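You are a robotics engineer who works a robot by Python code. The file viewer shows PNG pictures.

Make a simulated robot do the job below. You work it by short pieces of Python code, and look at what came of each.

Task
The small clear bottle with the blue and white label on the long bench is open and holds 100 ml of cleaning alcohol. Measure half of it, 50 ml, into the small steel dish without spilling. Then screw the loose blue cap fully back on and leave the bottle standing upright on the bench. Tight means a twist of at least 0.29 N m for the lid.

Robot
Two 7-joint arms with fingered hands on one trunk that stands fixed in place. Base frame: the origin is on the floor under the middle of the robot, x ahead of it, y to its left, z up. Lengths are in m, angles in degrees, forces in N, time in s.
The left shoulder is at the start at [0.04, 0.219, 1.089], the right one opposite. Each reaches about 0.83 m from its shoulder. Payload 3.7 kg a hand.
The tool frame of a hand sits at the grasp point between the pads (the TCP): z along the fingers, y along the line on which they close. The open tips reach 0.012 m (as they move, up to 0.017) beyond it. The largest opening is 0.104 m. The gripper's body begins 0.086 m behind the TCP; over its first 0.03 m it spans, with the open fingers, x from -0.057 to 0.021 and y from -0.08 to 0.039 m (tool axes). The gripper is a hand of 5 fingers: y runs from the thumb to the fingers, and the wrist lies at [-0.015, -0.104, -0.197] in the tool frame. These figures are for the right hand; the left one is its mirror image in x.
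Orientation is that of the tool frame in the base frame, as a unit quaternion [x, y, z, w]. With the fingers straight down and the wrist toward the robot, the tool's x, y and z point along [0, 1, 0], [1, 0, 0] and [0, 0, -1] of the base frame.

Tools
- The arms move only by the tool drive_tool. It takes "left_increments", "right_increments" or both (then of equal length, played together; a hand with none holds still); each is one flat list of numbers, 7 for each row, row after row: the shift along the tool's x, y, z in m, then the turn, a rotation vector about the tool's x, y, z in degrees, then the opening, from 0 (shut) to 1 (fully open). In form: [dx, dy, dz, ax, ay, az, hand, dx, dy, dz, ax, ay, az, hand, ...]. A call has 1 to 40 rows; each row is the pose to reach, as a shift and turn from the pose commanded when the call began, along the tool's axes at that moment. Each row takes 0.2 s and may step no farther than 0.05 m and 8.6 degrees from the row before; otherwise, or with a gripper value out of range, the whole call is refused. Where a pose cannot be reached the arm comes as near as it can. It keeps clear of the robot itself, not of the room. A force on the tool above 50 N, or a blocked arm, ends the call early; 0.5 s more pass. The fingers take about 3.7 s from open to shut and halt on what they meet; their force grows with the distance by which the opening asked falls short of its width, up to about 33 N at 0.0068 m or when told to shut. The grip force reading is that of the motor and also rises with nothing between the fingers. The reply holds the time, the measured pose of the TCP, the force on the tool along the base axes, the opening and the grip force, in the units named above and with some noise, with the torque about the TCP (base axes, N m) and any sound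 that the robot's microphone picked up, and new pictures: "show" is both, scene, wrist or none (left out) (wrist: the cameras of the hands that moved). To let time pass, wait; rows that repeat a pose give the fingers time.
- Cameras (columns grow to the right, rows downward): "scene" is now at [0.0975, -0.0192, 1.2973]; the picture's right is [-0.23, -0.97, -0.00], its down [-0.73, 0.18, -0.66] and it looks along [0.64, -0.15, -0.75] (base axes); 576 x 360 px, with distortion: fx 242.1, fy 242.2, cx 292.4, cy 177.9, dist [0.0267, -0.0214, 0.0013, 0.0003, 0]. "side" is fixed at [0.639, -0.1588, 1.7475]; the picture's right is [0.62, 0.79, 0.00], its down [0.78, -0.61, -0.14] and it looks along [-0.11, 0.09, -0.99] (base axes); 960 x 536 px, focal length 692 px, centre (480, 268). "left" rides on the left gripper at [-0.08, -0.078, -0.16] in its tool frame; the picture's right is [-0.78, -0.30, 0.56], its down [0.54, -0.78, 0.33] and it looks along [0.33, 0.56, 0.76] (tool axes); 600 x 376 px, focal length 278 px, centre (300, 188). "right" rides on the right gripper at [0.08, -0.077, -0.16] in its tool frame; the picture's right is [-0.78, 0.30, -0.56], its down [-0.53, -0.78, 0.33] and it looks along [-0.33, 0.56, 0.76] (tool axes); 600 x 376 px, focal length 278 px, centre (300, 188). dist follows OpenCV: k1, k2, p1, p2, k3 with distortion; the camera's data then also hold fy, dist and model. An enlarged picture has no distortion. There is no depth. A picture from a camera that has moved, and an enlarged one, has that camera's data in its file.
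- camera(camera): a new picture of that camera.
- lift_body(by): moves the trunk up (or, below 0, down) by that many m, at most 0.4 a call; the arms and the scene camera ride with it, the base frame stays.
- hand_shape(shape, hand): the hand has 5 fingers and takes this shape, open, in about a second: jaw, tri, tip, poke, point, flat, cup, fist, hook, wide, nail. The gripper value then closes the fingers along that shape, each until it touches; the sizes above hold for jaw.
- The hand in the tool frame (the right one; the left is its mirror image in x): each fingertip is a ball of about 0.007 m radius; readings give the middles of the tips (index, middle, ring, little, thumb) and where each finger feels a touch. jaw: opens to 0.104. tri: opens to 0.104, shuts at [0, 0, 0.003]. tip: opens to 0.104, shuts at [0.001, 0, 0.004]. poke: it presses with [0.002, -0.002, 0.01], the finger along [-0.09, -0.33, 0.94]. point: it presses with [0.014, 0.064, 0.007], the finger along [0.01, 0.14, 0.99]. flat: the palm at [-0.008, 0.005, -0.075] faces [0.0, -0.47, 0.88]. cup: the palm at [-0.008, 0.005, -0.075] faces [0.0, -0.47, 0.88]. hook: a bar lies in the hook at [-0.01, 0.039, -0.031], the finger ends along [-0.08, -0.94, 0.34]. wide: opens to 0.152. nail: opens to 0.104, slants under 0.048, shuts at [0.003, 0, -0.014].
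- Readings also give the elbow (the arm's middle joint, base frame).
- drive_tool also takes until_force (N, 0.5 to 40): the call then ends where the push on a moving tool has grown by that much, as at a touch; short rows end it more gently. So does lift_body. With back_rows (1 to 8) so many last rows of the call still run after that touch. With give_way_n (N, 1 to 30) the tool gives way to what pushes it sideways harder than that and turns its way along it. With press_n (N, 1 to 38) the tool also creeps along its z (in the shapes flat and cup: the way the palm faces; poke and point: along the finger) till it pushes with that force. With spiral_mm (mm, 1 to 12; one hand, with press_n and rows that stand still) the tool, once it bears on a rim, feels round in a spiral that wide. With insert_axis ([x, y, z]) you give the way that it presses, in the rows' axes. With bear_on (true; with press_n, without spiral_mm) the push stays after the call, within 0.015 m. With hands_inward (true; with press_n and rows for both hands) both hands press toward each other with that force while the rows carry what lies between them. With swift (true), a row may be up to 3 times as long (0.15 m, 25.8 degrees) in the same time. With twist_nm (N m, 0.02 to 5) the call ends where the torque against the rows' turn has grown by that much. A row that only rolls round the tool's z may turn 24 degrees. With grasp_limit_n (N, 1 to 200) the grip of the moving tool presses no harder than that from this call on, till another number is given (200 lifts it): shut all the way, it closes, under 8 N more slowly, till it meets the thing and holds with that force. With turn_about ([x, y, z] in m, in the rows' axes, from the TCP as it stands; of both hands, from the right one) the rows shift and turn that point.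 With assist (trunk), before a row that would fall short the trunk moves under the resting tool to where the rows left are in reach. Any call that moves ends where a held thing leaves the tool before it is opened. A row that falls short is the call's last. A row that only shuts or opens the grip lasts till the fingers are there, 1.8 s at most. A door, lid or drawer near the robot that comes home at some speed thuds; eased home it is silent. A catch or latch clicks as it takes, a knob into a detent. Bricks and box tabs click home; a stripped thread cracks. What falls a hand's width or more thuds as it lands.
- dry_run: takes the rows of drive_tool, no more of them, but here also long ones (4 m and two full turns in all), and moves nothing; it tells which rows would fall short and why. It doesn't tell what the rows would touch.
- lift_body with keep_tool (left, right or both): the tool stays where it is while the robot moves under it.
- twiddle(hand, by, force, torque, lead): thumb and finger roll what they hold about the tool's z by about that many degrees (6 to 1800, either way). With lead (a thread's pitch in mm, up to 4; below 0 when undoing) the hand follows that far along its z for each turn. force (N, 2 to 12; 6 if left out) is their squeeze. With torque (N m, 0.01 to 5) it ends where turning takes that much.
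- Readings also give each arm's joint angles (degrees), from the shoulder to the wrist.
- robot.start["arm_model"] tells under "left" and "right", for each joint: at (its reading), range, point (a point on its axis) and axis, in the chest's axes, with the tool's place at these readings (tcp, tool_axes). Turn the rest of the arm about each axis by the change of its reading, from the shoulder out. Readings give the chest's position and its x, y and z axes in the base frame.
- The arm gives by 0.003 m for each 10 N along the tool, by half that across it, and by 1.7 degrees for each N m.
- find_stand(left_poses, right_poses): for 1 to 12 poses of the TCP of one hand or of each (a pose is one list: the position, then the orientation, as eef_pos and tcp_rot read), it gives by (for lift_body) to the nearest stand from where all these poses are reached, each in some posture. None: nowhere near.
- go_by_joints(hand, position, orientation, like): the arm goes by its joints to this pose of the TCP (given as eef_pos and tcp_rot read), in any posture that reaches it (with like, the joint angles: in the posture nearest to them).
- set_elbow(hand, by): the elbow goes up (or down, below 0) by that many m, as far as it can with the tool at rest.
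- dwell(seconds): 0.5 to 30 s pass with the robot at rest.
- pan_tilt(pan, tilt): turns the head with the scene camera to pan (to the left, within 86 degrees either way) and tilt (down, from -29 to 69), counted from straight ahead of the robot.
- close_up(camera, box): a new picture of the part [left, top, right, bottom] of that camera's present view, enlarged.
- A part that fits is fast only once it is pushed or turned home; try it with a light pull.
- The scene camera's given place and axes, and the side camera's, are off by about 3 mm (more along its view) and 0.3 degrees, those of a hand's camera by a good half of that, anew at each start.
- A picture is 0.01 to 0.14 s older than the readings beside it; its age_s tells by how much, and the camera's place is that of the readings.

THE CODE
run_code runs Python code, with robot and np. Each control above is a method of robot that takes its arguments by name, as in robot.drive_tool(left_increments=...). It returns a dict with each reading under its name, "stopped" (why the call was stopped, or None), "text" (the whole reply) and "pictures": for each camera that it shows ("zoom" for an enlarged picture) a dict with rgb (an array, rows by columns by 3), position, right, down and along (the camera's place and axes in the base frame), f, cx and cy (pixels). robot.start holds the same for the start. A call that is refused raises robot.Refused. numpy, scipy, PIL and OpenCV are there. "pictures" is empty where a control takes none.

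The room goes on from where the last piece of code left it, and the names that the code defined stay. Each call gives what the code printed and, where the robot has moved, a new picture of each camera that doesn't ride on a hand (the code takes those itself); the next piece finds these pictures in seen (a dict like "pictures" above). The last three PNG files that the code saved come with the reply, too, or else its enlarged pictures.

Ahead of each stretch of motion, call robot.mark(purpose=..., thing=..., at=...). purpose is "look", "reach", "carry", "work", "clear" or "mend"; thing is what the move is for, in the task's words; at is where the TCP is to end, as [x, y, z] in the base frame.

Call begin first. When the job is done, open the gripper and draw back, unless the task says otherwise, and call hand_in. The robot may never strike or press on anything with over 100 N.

Request:
begin()

```text
The code runs in /workdir/runs/start0.
time: 0.0
left_eef_pos: [0.4641, 0.0878, 1.0875]
left_tcp_rot: [0.706, 0.708, 0.0, 0.0]
left_wrist_force: [-0.3, -0.7, -0.1]
left_wrist_torque: [-0.03, -0.04, 0.03]
left_grip_width: 0.1037
left_gripper_force: 0.0
left_shape: jaw
left_fingertips: [[-0.0061, 0.0578, 0.0037], [0.0113, 0.0589, 0.0043], [0.0276, 0.0599, -0.0004], [0.0433, 0.0565, -0.0192], [0.0001, -0.0586, 0.002]]
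left_joint angles: [104.6, 31.2, -69.0, 108.0, 74.2, -103.9, 71.3]
left_elbow: [0.3114, 0.3686, 1.1671]
right_eef_pos: [0.3879, -0.2635, 1.0937]
right_tcp_rot: [0.707, 0.708, 0.001, 0.0]
right_wrist_force: [-0.9, 0.6, 0.1]
right_wrist_torque: [-0.03, -0.01, 0.03]
right_grip_width: 0.1036
right_gripper_force: 0.0
right_shape: jaw
right_fingertips: [[0.0055, 0.058, 0.0037], [-0.011, 0.0596, 0.0034], [-0.028, 0.0597, 0.0002], [-0.043, 0.0566, -0.019], [0.0005, -0.0588, 0.0022]]
right_joint angles: [-1.6, 125.0, 30.4, 124.2, -74.0, 64.5, -129.2]
right_elbow: [0.0621, -0.4741, 1.2787]
trunk travel left (down, up): [-0.326, 0.145]
chest position: [0.0016, -0.0009, 1.0889]
chest axes: [[1.0, 0.0004, -0.0011], [-0.0004, 1.0, 0.0008], [0.0011, -0.0008, 1.0]]
head pan, tilt: [-13.5, 48.7]
at 0 s; pictures: scene, side
```

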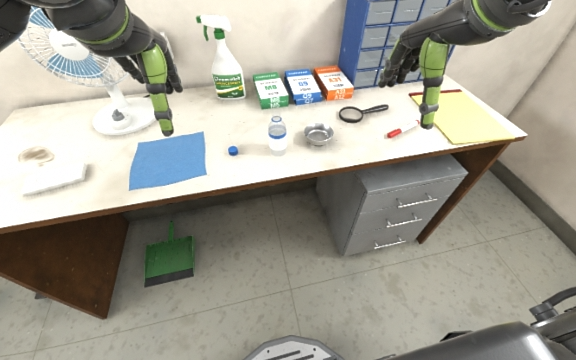

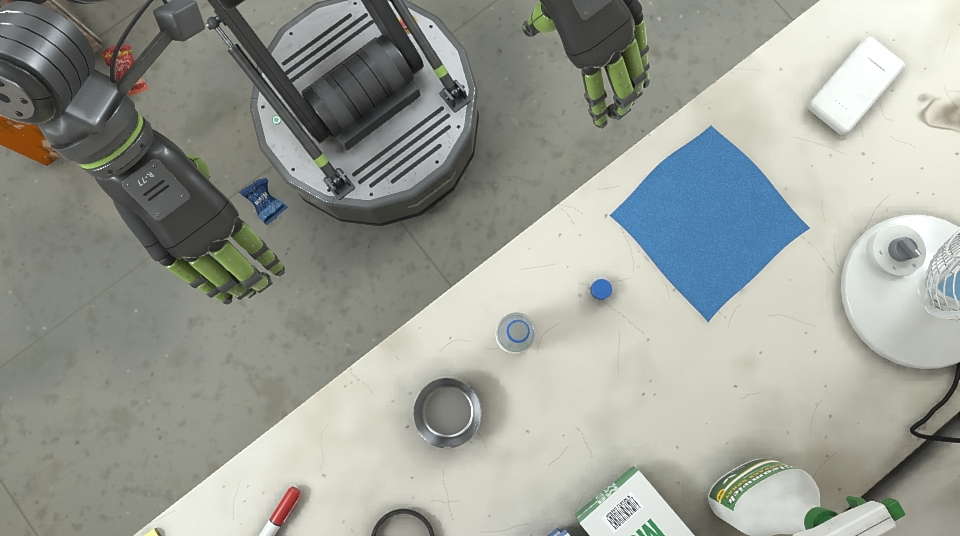

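```python
from PIL import Image
import json
print(robot.start.keys())
print(robot.start['arm_model'])
for k,v in robot.start['pictures'].items():
    print(k, {a:b for a,b in v.items() if a!='rgb'})
z1=robot.close_up(camera='scene',box=[220,100,340,175])
z2=robot.close_up(camera='scene',box=[245,108,315,162])
z3=robot.close_up(camera='side',box=[400,260,640,460])
for i,z in enumerate([z1,z2,z3]):
    p=z['pictures']['zoom']; print(p['rgb'].shape,{a:b for a,b in p.items() if a!='rgb'})
    Image.fromarray(p['rgb']).save(f'z{i}.png')
```

```text
dict_keys(['stopped', 'text', 'time', 'left_eef_pos', 'left_tcp_rot', 'left_wrist_force', 'left_wrist_torque', 'left_grip_width', 'left_gripper_force', 'left_shape', 'left_fingertips', 'left_joint angles', 'left_elbow', 'right_eef_pos', 'right_tcp_rot', 'right_wrist_force', 'right_wrist_torque', 'right_grip_width', 'right_gripper_force', 'right_shape', 'right_fingertips', 'right_joint angles', 'right_elbow', 'trunk travel left (down, up)', 'chest position', 'chest axes', 'head pan, tilt', 'pictures', 'arm_model'])
{'left': {'at': [104.6, 31.21, -68.99, 107.95, 74.19, -103.93, 71.31], 'range': [[-66.0, 170.0], [-23.0, 147.0], [-147.0, 147.0], [2.0, 144.0], [-164.0, 164.0], [-115.0, 115.0], [-172.0, 172.0]], 'point': [[0.0389, 0.1515, 0.0005], [0.0389, 0.22, 0.0005], [0.1176, 0.2693, 0.021], [0.3089, 0.3685, 0.0784], [0.3366, 0.2873, 0.1211], [0.3573, 0.1043, 0.1968], [0.3904, 0.1043, 0.1529]], 'axis': [[0.0, -1.0, 0.0008], [-0.2531, 0.0008, 0.9674], [-0.8274, -0.5183, -0.2161], [0.4161, -0.3074, -0.8558], [-0.1037, 0.9189, -0.3805], [-0.7559, -0.3215, -0.5703], [-0.6024, 0.0006, 0.7982]], 'slides': [False, False, False, False, False, False, False], 'tcp': [0.4619, 0.0892, -0.0003], 'tool_axes': [[-0.0005, 1.0, -0.0012], [1.0, 0.0005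, 0.0008], [0.0008, -0.0012, -1.0]]}, 'right': {'at': [-1.63, 124.96, 30.37, 124.22, -73.95, 64.49, -129.16], 'range': [[-66.0, 170.0], [-23.0, 147.0], [-147.0, 147.0], [2.0, 144.0], [-164.0, 164.0], [-115.0, 115.0], [-172.0, 172.0]], 'point': [[0.0389, -0.1497, 0.0008], [0.0389, -0.2183, 0.0008], [0.0403, -0.2962, 0.0554], [0.0613, -0.4723, 0.1905], [0.1383, -0.4169, 0.2044], [0.2804, -0.2774, 0.2045], [0.3135, -0.2774, 0.1606]], 'axis': [[0.0, -1.0, 0.0008], [-0.9996, 0.0, 0.0275], [0.0157, -0.819, 0.5735], [-0.486, 0.495, 0.7202], [0.7137, 0.7004, 0.0002], [-0.6191, 0.631, -0.4676], [0.6031, 0.0006, -0.7977]], 'slides': [False, False, False, False, False, False, False], 'tcp': [0.3851, -0.2623, 0.0074], 'tool_axes': [[-0.0009, 1.0, 0.0001], [1.0, 0.0009, 0.0016], [0.0016, 0.0001, -1.0]]}}
scene {'position': array([ 0.0975, -0.0192,  1.2973]), 'right': array([-2.329e-01, -9.725e-01, -5.000e-04]), 'down': array([-0.7309,  0.1754, -0.6595]), 'along': array([ 0.6415, -0.1532, -0.7517]), 'f': 242.1, 'cx': 292.4, 'cy': 177.9, 'fy': 242.2, 'dist': array([ 0.0267, -0.0214,  0.0013,  0.0003,  0.    ]), 'model': 'radial', 'age_s': 0.026}
right {'position': array([ 0.3092, -0.1848,  1.2539]), 'right': array([ 0.2979, -0.7762,  0.5557]), 'down': array([-0.7765, -0.5356, -0.332 ]), 'along': array([ 0.5553, -0.3326, -0.7623]), 'f': 277.7, 'cx': 300.0, 'cy': 188.0, 'age_s': 0.035}
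left {'position': array([0.3862, 0.0064, 1.2467]), 'right': array([-0.2969, -0.7767, -0.5554]), 'down': array([-0.7781,  0.534 , -0.3309]), 'along': array([ 0.5536,  0.334 , -0.7629]), 'f': 277.7, 'cx': 300.0, 'cy': 188.0, 'age_s': 0.023}
side {'position': array([ 0.639 , -0.1588,  1.7475]), 'right': array([0.6176, 0.7865, 0.    ]), 'down': array([ 0.7789, -0.6117, -0.1384]), 'along': array([-0.1088,  0.0855, -0.9904]), 'f': 692.3, 'cx': 480.0, 'cy': 268.0, 'age_s': 0.093}
(358, 576, 3) {'position': array([ 0.0975, -0.0192,  1.2973]), 'right': array([-2.329e-01, -9.725e-01, -5.000e-04]), 'down': array([-0.7309,  0.1754, -0.6595]), 'along': array([ 0.6415, -0.1532, -0.7517]), 'f': 1159.6, 'cx': 347.2, 'cy': 372.3, 'age_s': 0.026}
(358, 576, 3) {'position': array([ 0.0975, -0.0192,  1.2973]), 'right': array([-2.329e-01, -9.725e-01, -5.000e-04]), 'down': array([-0.7309,  0.1754, -0.6595]), 'along': array([ 0.6415, -0.1532, -0.7517]), 'f': 1608.3, 'cx': 370.1, 'cy': 463.9, 'age_s': 0.026}
(536, 960, 3) {'position': array([ 0.639 , -0.1588,  1.7475]), 'right': array([0.6176, 0.7865, 0.    ]), 'down': array([ 0.7789, -0.6117, -0.1384]), 'along': array([-0.1088,  0.0855, -0.9904]), 'f': 1855.5, 'cx': 372.8, 'cy': 21.4, 'age_s': 0.093}
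at 0 s; pictures: z0.png, z1.png, z2.png
```

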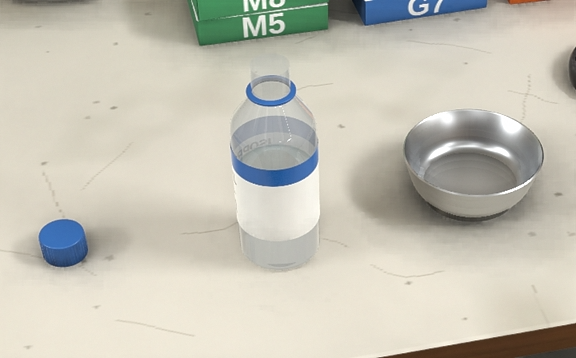

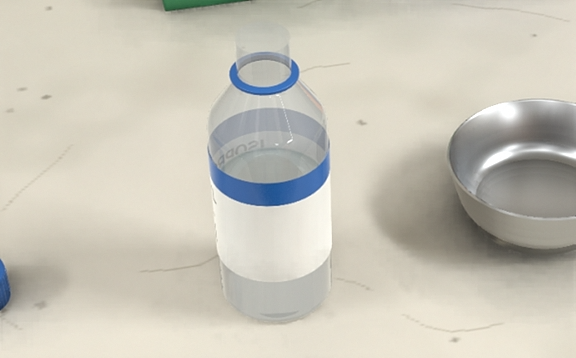

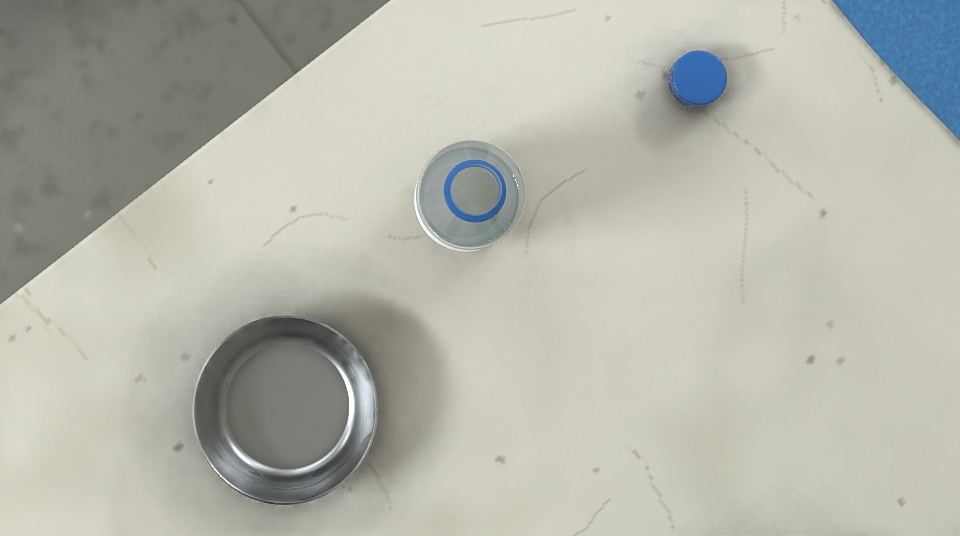

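```python
for c in ['left','right']:
    r=robot.camera(camera=c); p=r['pictures'][c]
    Image.fromarray(p['rgb']).save(f'{c}.png')
print(r['text'])
```

```text
taken
at 0 s; pictures: left.png, right.png
```

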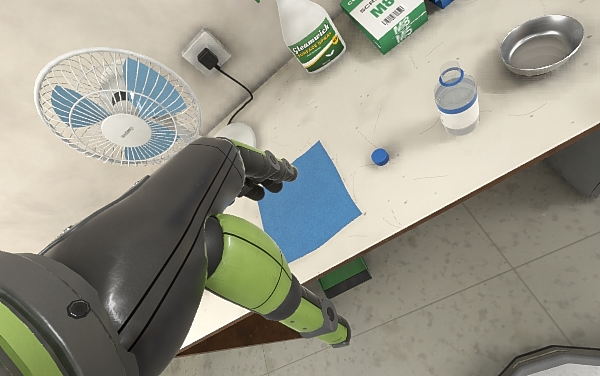

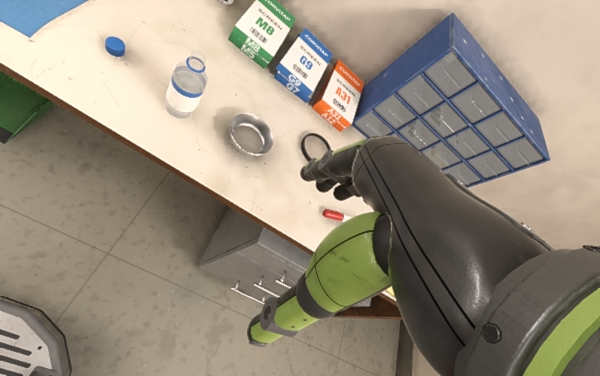

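```python
Z={}
def zoom(cam,box,name):
    r=robot.close_up(camera=cam,box=box); p=r['pictures']['zoom']; Z[name]=p
    Image.fromarray(p['rgb']).save(name+'.png'); print(name,p['rgb'].shape,p['f'],p['cx'],p['cy']); return p
def zoomup(cam,box,name,s=2):
    p=zoom(cam,box,name)
    im=Image.fromarray(p['rgb']); im.resize((im.width*s,im.height*s),Image.BICUBIC).save(name+'.png'); return p
zoomup('left',[392,55,522,140],'bl')
zoomup('right',[130,45,250,122],'br')
zoomup('scene',[235,108,321,162],'bs')
```

```text
bl (376, 600, 3) 1228.3 -394.5 588.3
br (376, 600, 3) 1355.9 837.1 698.3
bs (358, 576, 3) 1610.9 383.3 464.1
at 0 s; pictures: bl.png, br.png, bs.png
```

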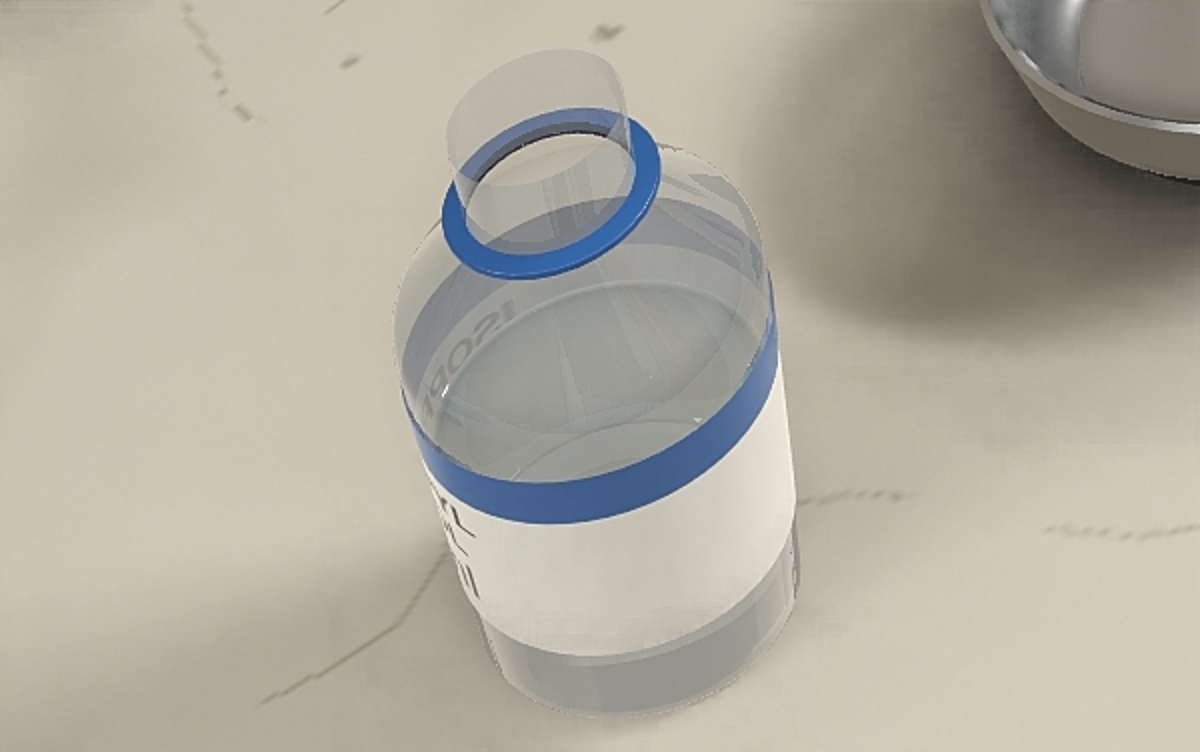

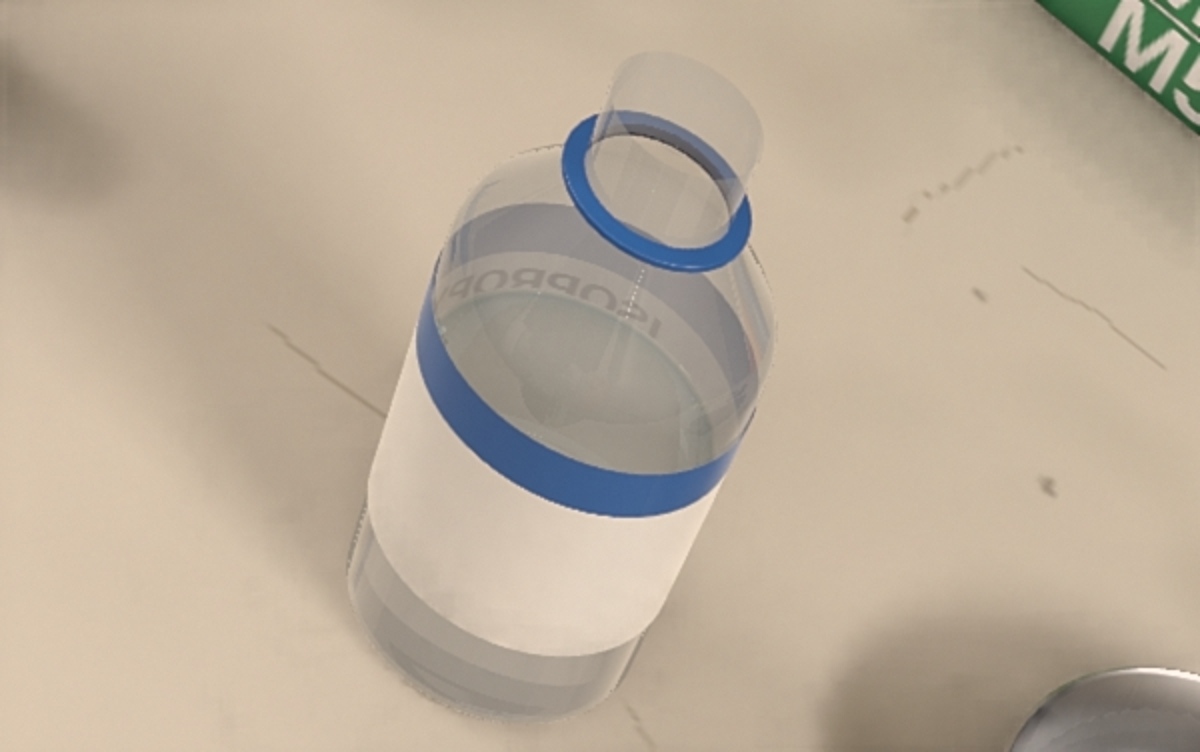

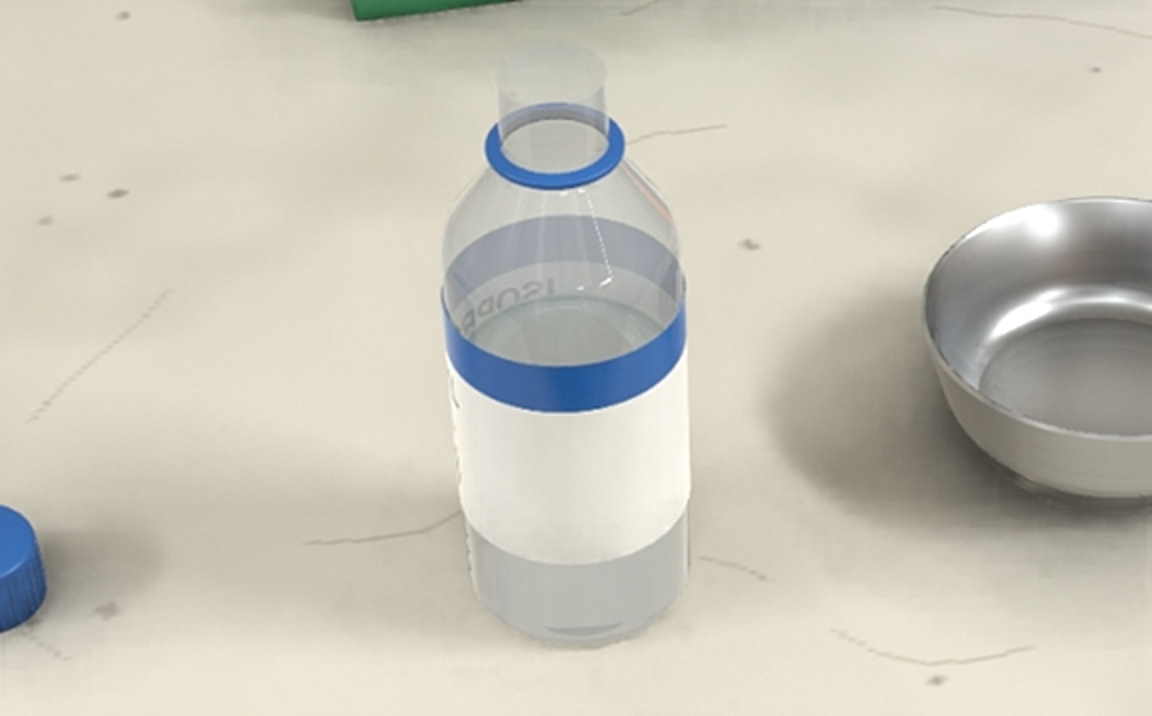

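```python
import cv2
from scipy.optimize import least_squares
from scipy.spatial.transform import Rotation as Rot
def proj(p,X):
    X=np.atleast_2d(X)-p['position']
    z=X@p['along']
    return np.stack([p['cx']+p['f']*(X@p['right'])/z,p['cy']+p['f']*(X@p['down'])/z],-1)
def ray(p,u,v):
    d=p['along']+p['right']*(u-p['cx'])/p['f']+p['down']*(v-p['cy'])/p['f']
    return np.array(p['position']),d/np.linalg.norm(d)
def tri(obs):
    A=np.zeros((3,3));b=np.zeros(3)
    for p,u,v in obs:
        o,d=ray(p,u,v);M=np.eye(3)-np.outer(d,d);A+=M;b+=M@o
    X=np.linalg.solve(A,b)
    res=[]
    for p,u,v in obs:
        o,d=ray(p,u,v);res.append(np.round((np.eye(3)-np.outer(d,d))@(X-o)*1000,1))
    return X,res
def onz(p,u,v,z):
    o,d=ray(p,u,v);return o+d*(z-o[2])/d[2]
zoom('side',[436,288,596,378],'bt')
# ring centres (approx) 
print(tri([(Z['bl'],551.5/2,193/2),(Z['br'],656.5/2,191/2),(Z['bs'],555.5/2,146/2)]))
zoom('side',[521,245,681,335],'ct')
zoom('side',[368,368,528,458],'dt')
```

```text
bt (536, 960, 3) 4123.2 265.6 -119.1
(array([ 0.63678071, -0.10329559,  0.91364422]), [array([-0.4, -1.3,  0.1]), array([ 0.8, -0. ,  0.8]), array([-0.4,  1.3, -0.9])])
ct (536, 960, 3) 4123.2 -240.6 137.0
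dt (536, 960, 3) 4123.2 670.6 -595.6
at 0 s; pictures: bt.png, ct.png, dt.png
```

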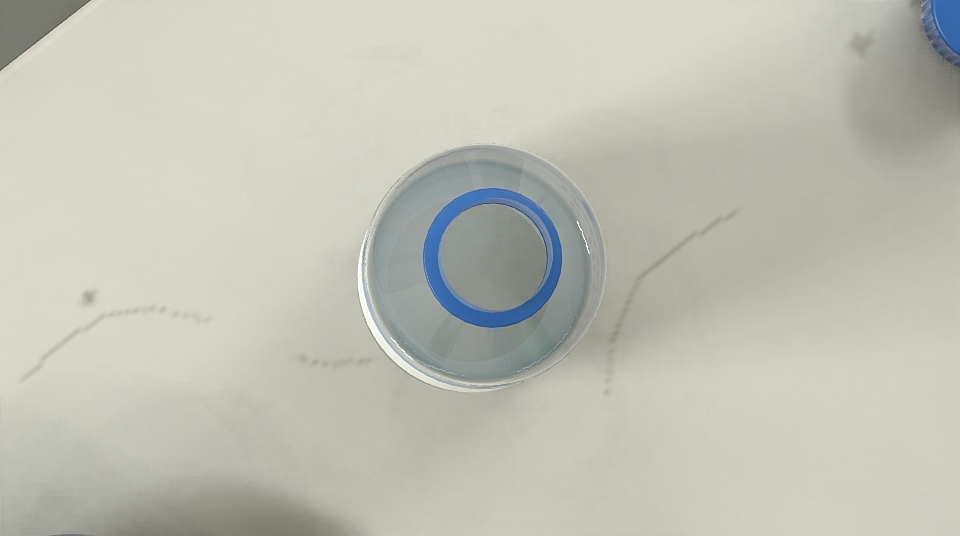

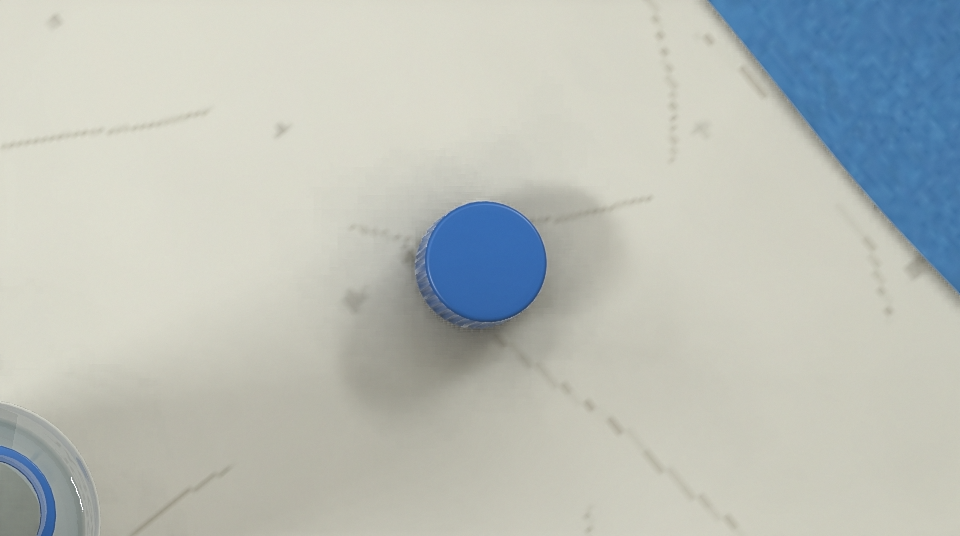

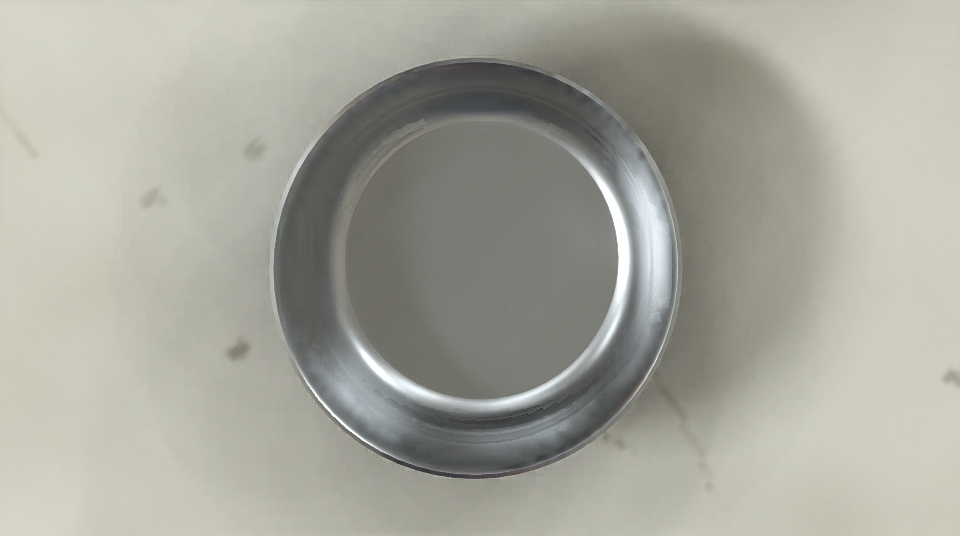

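```python
print(tri([(Z['bl'],551.5/2,193/2),(Z['br'],656.5/2,191/2),(Z['bs'],555.5/2,146/2),(Z['bt'],492.5,257.5)]))
zoomup('left',[330,126,430,189],'cl')
zoomup('right',[66,16,166,79],'cr')
zoomup('scene',[190,123,276,177],'cs')
```

```text
(array([ 0.6356778 , -0.10192545,  0.91492516]), [array([-0.3, -0.4, -0.1]), array([0.7, 1.6, 1.1]), array([-0.1,  2.5, -0.7]), array([-0.3, -3.6, -0.3])])
cl (376, 600, 3) 1657.3 -177.5 370.0
cr (376, 600, 3) 1657.3 1398.2 1026.5
cs (358, 576, 3) 1608.3 681.4 364.0
at 0 s; pictures: cl.png, cr.png, cs.png
```

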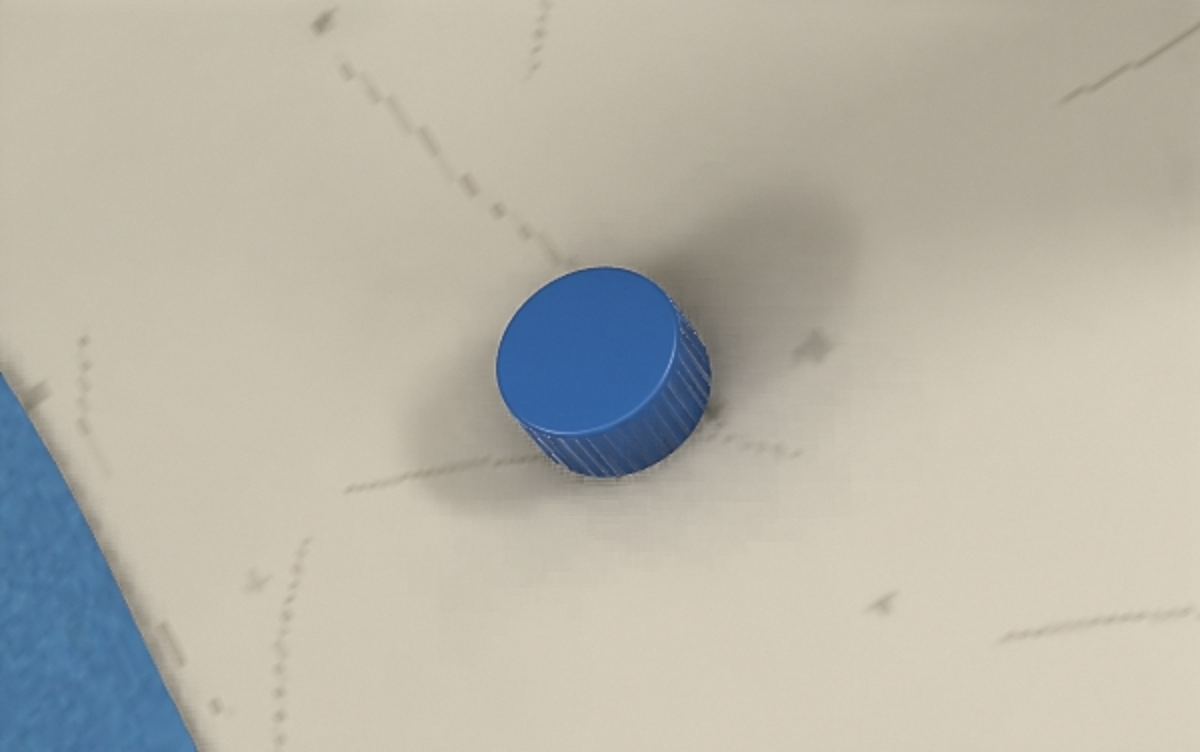

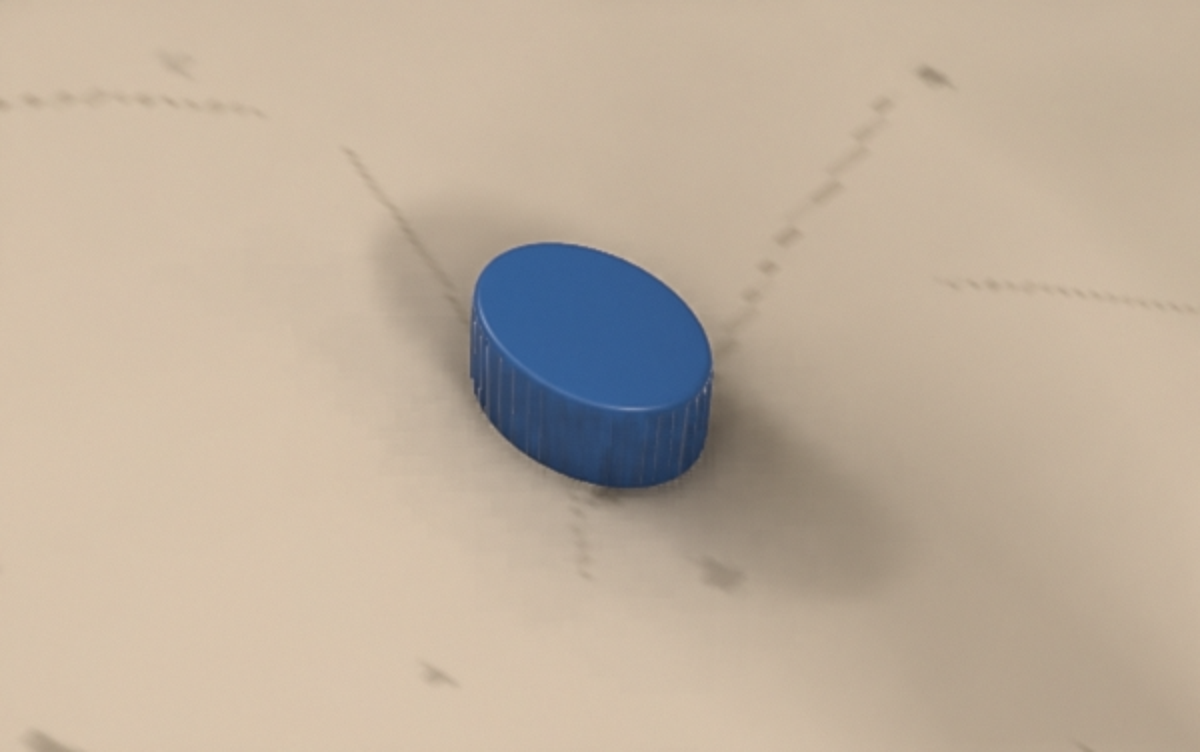

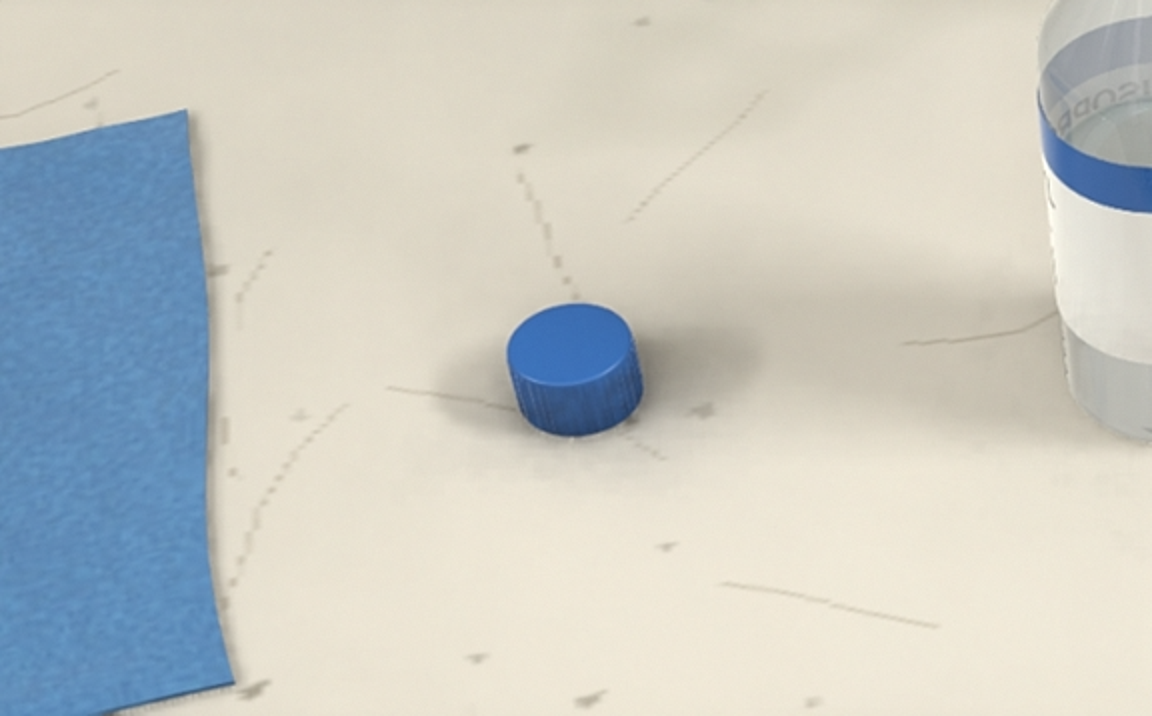

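```python
zoomup('left',[480,10,600,85],'dl')
zoomup('right',[200,103,300,166],'dr')
zoomup('scene',[275,108,361,162],'ds')
```

```text
dl (376, 600, 3) 1388.4 -900.0 890.5
dr (376, 600, 3) 1657.3 598.4 507.3
ds (358, 576, 3) 1610.9 118.1 464.1
at 0 s; pictures: dl.png, dr.png, ds.png
```

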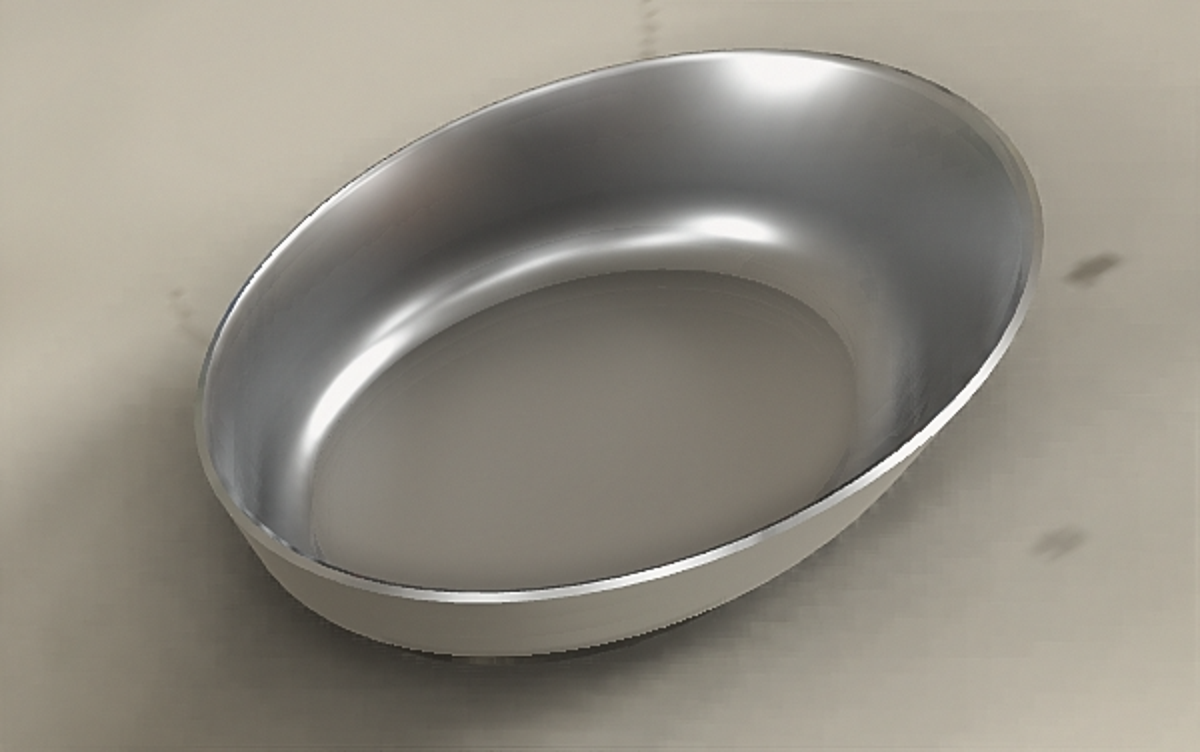

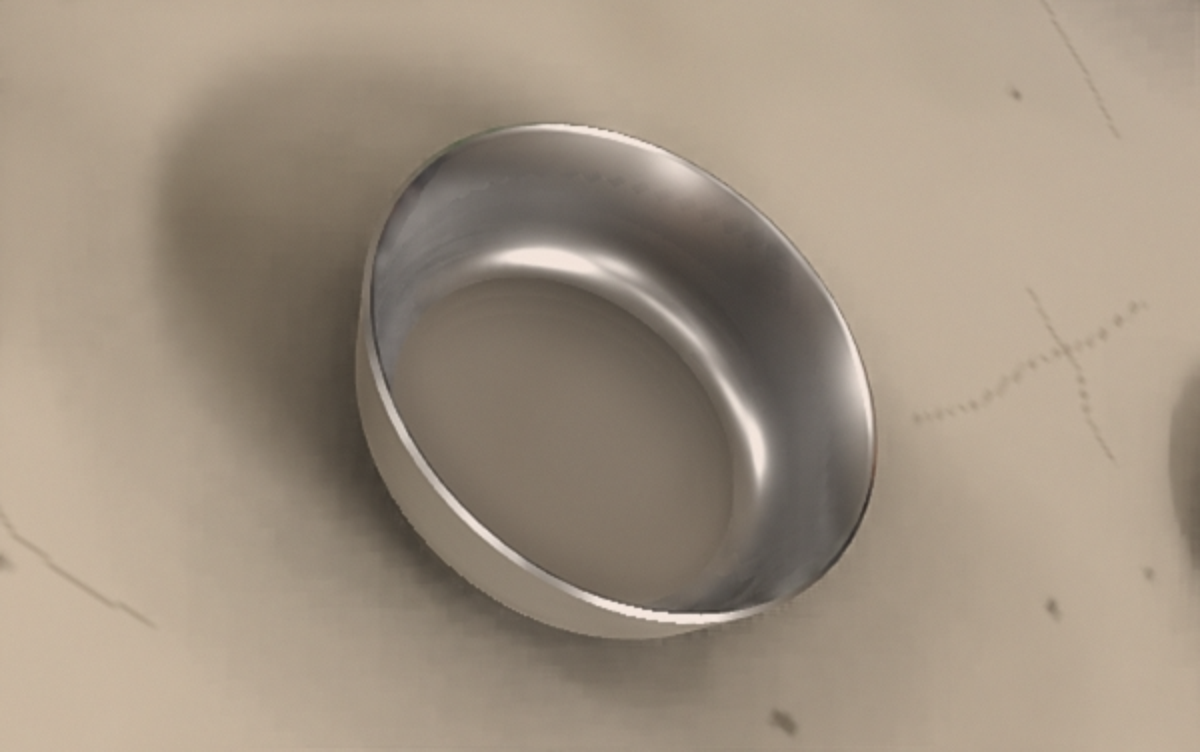

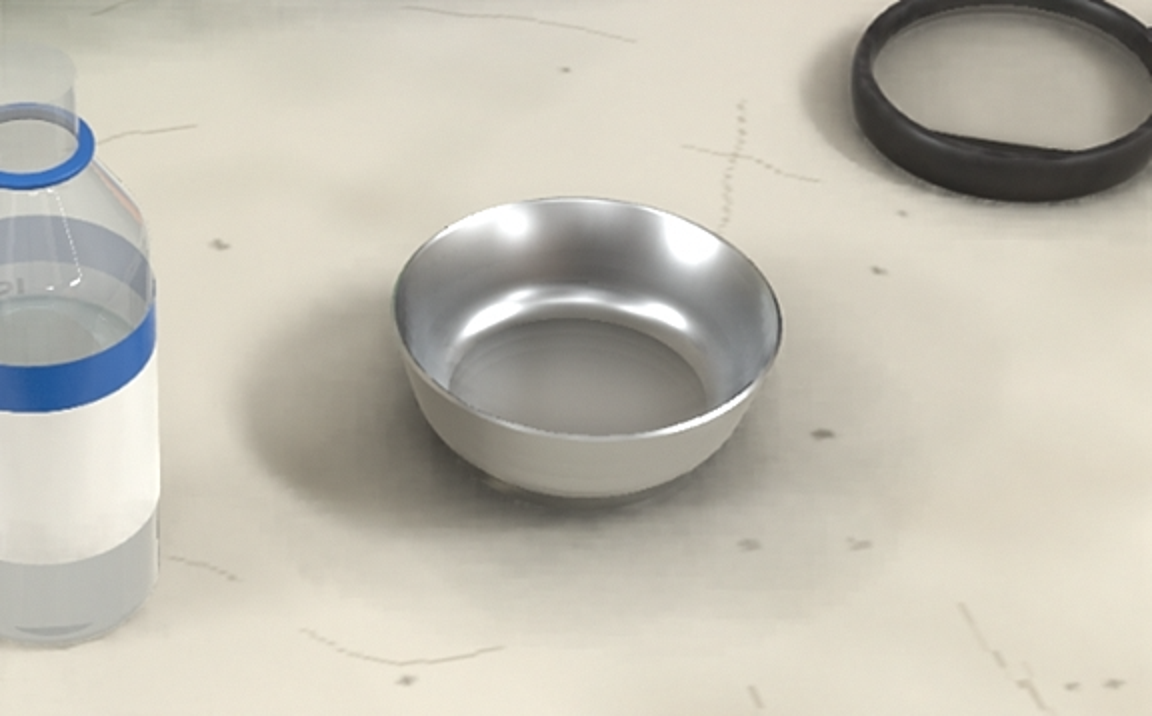

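```python
Z['z2']=z3['pictures']['zoom']
camof=lambda n:{'l':'left','r':'right','s':'scene','t':'side','2':'side'}[n[-1]]
def h(n,u,v): return (n,u/2,v/2)
pts=[
[h('cl',323,21),h('cr',932,75),h('cs',520,148),('z2',822,213)],
[h('cl',813,347),h('cr',720,573),h('cs',703,410),('ct',354,299),('bt',861,43)],
[h('cl',882,603),h('cr',437,675),h('cs',667,546),('ct',281,130)],
[h('bl',607,32),h('br',1047,486),h('bs',749,244),('bt',89,297),h('ds',219,244)],
[h('dl',1093,268),h('dr',783,721),h('ds',822,434),('dt',238,350)],
[h('dl',1058,541),h('ds',749,544),('dt',253,149)],
[h('bl',551.5,193),h('br',656.5,191),h('bs',555.5,146),('bt',492.5,257.5)],
[h('cl',587.5,350),h('cr',593,326),h('cs',570.5,344),('ct',486,261.5)],
]
cams=['left','right','scene','side']
def corr(p,c):
    q=dict(p); B=np.stack([p['right'],p['down'],p['along']],1)
    q['position']=p['position']+B@c[:3]
    B2=B@Rot.from_rotvec(c[3:]).as_matrix()
    q['right'],q['down'],q['along']=B2.T
    return q
X0=np.array([tri([(Z[n],u,v) for n,u,v in o])[0] for o in pts]); print(X0)
def res(x):
    C=x[:24].reshape(4,6);X=x[24:-1].reshape(-1,3);zt=x[-1]
    r=[]
    for i,c in enumerate(cams):
        s=0.57 if i<2 else 1
        r+=list(C[i,:3]/(np.array([0.003,0.003,0.005])*s/1.3))+list(C[i,3:]/(np.radians(0.3)*s/1.3))
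    for k,(o,Xi) in enumerate(zip(pts,X)):
        for n,u,v in o:
            q=corr(Z[n],C[cams.index(camof(n))]); r+=list((proj(q,Xi)[0]-[u,v])/0.8)
        if k<6: r.append((Xi[2]-zt)/0.0001)
    return np.array(r)
s=least_squares(res,np.r_[np.zeros(24),X0.ravel(),0.8],x_scale=0.001)
CC=dict(zip(cams,s.x[:24].reshape(4,6)));X=s.x[24:-1].reshape(-1,3)
print(np.round(X,4),s.x[-1],s.cost)
for c in cams: print(c,np.round(CC[c][:3]*1000,1),np.round(np.degrees(CC[c][3:]),2))
cov=np.linalg.inv(s.jac.T@s.jac);print(np.round(np.sqrt(np.diag(cov))[24:]*1000,1))
```

```text
[[ 0.75375062  0.03833821  0.79856185]
 [ 0.64953311  0.00481021  0.79871898]
 [ 0.60862849  0.01591375  0.79803491]
 [ 0.61750745 -0.14692591  0.91414643]
 [ 0.64309838 -0.28996024  0.79850542]
 [ 0.60976624 -0.25912554  0.7997114 ]
 [ 0.6356778  -0.10192545  0.91492516]
 [ 0.66126398  0.03035295  0.81350566]]
[[ 0.3509 -0.0878  1.2801]
 [ 0.3474 -0.089   1.2801]
 [ 0.346  -0.0885  1.28  ]
 [ 0.3463 -0.0941  1.2844]
 [ 0.347  -0.0989  1.2803]
 [ 0.3458 -0.0979  1.2802]
 [ 0.3474 -0.0924  1.2835]
 [ 0.3479 -0.088   1.2805]] 1.2808601069181529 48035.18883613468
left [ 62.8 -29.4 -96.6] [ 0.79 -5.94 -0.47]
right [-39.7 -82.8 -47. ] [-0.87  3.56  0.63]
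scene [  15.5 -183.9  158.6] [-6.17 -1.41 -1.02]
side [-124.  -203.8  468.8] [  4.79 -10.47   2.52]
[1.  0.8 1.2 1.  0.8 1.2 1.  0.8 1.2 1.  0.8 1.1 1.  0.9 1.2 1.  0.8 1.2
 1.  0.8 1.2 1.  0.8 1.2 1.2]
at 0 s; pictures: none, as the robot has not moved
```

```python
print(tri([(Z[n],u,v) for n,u,v in [h('bl',607,32),h('br',1047,486),h('bs',749,244),('z2',500,459)]]))
pts[3]=[h('bl',607,32),h('br',1047,486),h('bs',749,244),('z2',500,459)]
X0=np.array([tri([(Z[n],u,v) for n,u,v in o])[0] for o in pts])
s=least_squares(res,np.r_[np.zeros(24),X0.ravel(),0.8],x_scale=0.001)
CC=dict(zip(cams,s.x[:24].reshape(4,6)));X=s.x[24:-1].reshape(-1,3)
print(np.round(X,4),s.x[-1],s.cost)
for c in cams: print(c,np.round(CC[c][:3]*1000,1),np.round(np.degrees(CC[c][3:]),2))
cov=np.linalg.inv(s.jac.T@s.jac);print(np.round(np.sqrt(np.diag(cov))[24:]*1000,1))
```

```text
(array([ 0.74748727, -0.16713502,  0.79859426]), [array([-0.8, -1. , -0.3]), array([0.9, 2. , 0.9]), array([ 0.2,  2.8, -0.6]), array([-0.2, -3.8, -0. ])])
[[ 0.7546  0.0386  0.7968]
 [ 0.6502  0.0042  0.7968]
 [ 0.6089  0.0159  0.7967]
 [ 0.7487 -0.1674  0.7968]
 [ 0.6443 -0.2907  0.7967]
 [ 0.611  -0.2608  0.7968]
 [ 0.6364 -0.102   0.9137]
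 [ 0.6617  0.0306  0.812 ]] 0.7967532190654327 7.772162470957712
left [-0.1 -0.1  1. ] [-0.03  0.15  0.02]
right [ 0.2 -0.3 -0.8] [ 0.08 -0.1   0.07]
scene [-0.9  0.9  1. ] [-0.03 -0.08 -0.25]
side [-2.1  0.3 -0.5] [-0.16 -0.03  0.  ]
[2.9 1.4 3.3 2.3 1.3 3.3 2.1 1.3 3.3 2.8 1.3 3.3 2.3 1.6 3.3 2.1 1.5 3.3
 2.1 1.  2.5 2.4 1.3 3.2 3.3]
at 0 s; pictures: none, as the robot has not moved
```

```python
ZT=s.x[-1]
def cz(n): return corr(Z[n],CC[camof(n)])
def fitc(obs,xy=None,z0=0.85,r0=0.02,rfix=None,zfix=None):
    def f(x):
        c=xy if xy is not None else x[2:4]
        r=rfix or x[1]; z=zfix or x[0]
        return [(np.linalg.norm(onz(cz(n),u,v,z)[:2]-c)-r)*1000 for n,u,v in obs]
    x0=[z0,r0]+([] if xy is not None else list(np.mean([onz(cz(n),u,v,z0)[:2] for n,u,v in obs],0)))
    s=least_squares(f,x0,x_scale=0.001)
    print('  z-ZT %.1f r %.2f'%((s.x[0]-ZT)*1000,s.x[1]*1000),np.round(s.x[2:],4),'rms %.2f'%np.sqrt(np.mean(s.fun**2)))
    return s.x
def H(n,l): return [h(n,u,v) for u,v in l]
def T(n,l): return [(n,u,v) for u,v in l]
B0=np.array([0.6364,-0.102])
print('mouth');fitc(H('bl',[(565,49),(500,66),(447,135),(612,65),(500,185),(570,163)])+H('br',[(655,52),(720,74),(762,135),(612,85)])+H('bs',[(550,38),(498,72),(606,70)]),B0,0.93,0.011)
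print('ring');fitc(T('bt',[(423,258),(562,258),(492,188),(492,327)]),B0,zfix=0.9137)
print('label top');fitc(H('bl',[(550,483),(450,458),(700,430),(760,362),(610,198),(440,285)])+H('br',[(640,475),(500,420),(440,330),(720,458),(540,203)])+H('bs',[(560,366),(470,340),(660,337),(560,215)]),B0,0.88,0.025)
print('blue bottom');fitc(H('bl',[(550,524),(450,497),(700,470)])+H('br',[(630,518),(500,470)])+H('bs',[(560,412),(470,384),(660,384)]),B0,0.87,0.025)
print('label bottom');fitc(H('bl',[(590,656),(500,634),(720,614)])+H('br',[(560,657),(440,618),(380,540)])+H('bs',[(570,564),(490,543),(660,536)]),B0,0.82,0.025)
print('liquid');fitc(H('bl',[(620,283),(500,315),(440,385),(720,300)])+H('br',[(520,292),(620,318),(700,395)])+H('bs',[(565,296),(490,314),(650,320)]),B0,0.85,0.025)
print('dish rim');D=fitc(H('dl',[(760,48),(196,420),(1043,230),(480,603),(400,149),(800,523)])+H('dr',[(555,123),(876,440),(690,624),(365,310),(450,505),(780,230)])+H('ds',[(580,197),(393,310),(783,325),(600,440)])+T('dt',[(269,270),(683,270),(476,57),(476,478)]),None,0.83,0.045)
print('dish floor');fitc(H('dl',[(660,269),(312,510),(857,400),(450,330)])+H('dr',[(520,279),(734,485),(397,370),(650,335)])+H('ds',[(575,318),(450,385),(706,400)])+T('dt',[(347,260),(618,260),(483,398)]),None,0.80,0.03)
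print('cap top');fitc(H('cl',[(605,267),(497,368),(678,330),(570,434)])+H('cr',[(550,242),(476,297),(712,360),(635,410)])+H('cs',[(578,303),(507,352),(634,338),(560,385)])+T('ct',[(426,262),(546,262),(486,201),(486,322)]),None,0.81,0.014)
print('cap bottom');fitc(H('cl',[(605,477),(680,443),(550,460)])+H('cr',[(625,488),(520,450),(690,468)])+H('cs',[(570,435),(620,422),(530,424)]),np.array([0.6617,0.0306]),0.80,0.014,rfix=0.014)
```

```text
mouth
  z-ZT 134.1 r 10.82 [] rms 0.33
ring
  z-ZT 53.2 r 13.99 [] rms 0.07
label top
  z-ZT 81.3 r 25.54 [] rms 0.28
blue bottom
  z-ZT 70.0 r 25.79 [] rms 0.46
label bottom
  z-ZT 27.6 r 25.71 [] rms 0.40
liquid
  z-ZT 59.9 r 25.51 [] rms 1.00
dish rim
  z-ZT 31.8 r 45.12 [ 0.662  -0.2348] rms 0.23
dish floor
  z-ZT 6.3 r 30.51 [ 0.6623 -0.2348] rms 0.36
cap top
  z-ZT 15.3 r 13.72 [0.6618 0.0305] rms 0.19
cap bottom
  z-ZT 0.5 r 14.00 [] rms 0.24
at 0 s; pictures: none, as the robot has not moved
```

```python
def circ(c,z,r,n=120):
    a=np.linspace(0,2*np.pi,n);return np.stack([c[0]+r*np.cos(a),c[1]+r*np.sin(a),np.full(n,z)],1)
def overlay(n,curves,s=2,name=None,p=None,stretch=False):
    p=p or cz(n); im=cv2.resize(p['rgb'],None,fx=s,fy=s,interpolation=cv2.INTER_CUBIC).copy()
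    if stretch:
        lo,hi=stretch; im=np.clip((im.astype(float)-lo)/(hi-lo)*255,0,255).astype(np.uint8)
    for k,c in enumerate(curves):
        for u,v in proj(p,c)*s:
            cv2.circle(im,(int(round(u)),int(round(v))),1,[(255,0,0),(0,160,0),(255,0,255)][k%3],-1)
    Image.fromarray(im).save((name or n+'_o')+'.png')
prof=[(0,22),(4,25),(27.6,25.2),(81.3,25.2),(94,25),(116.9,14),(134,11)]
for n in ['bl','br','bs']:
    overlay(n,[circ(B0,ZT+z/1000,r/1000,70) for z,r in prof],stretch=(100,240))
```

```text
at 0 s; pictures: bl_o.png, br_o.png, bs_o.png
```

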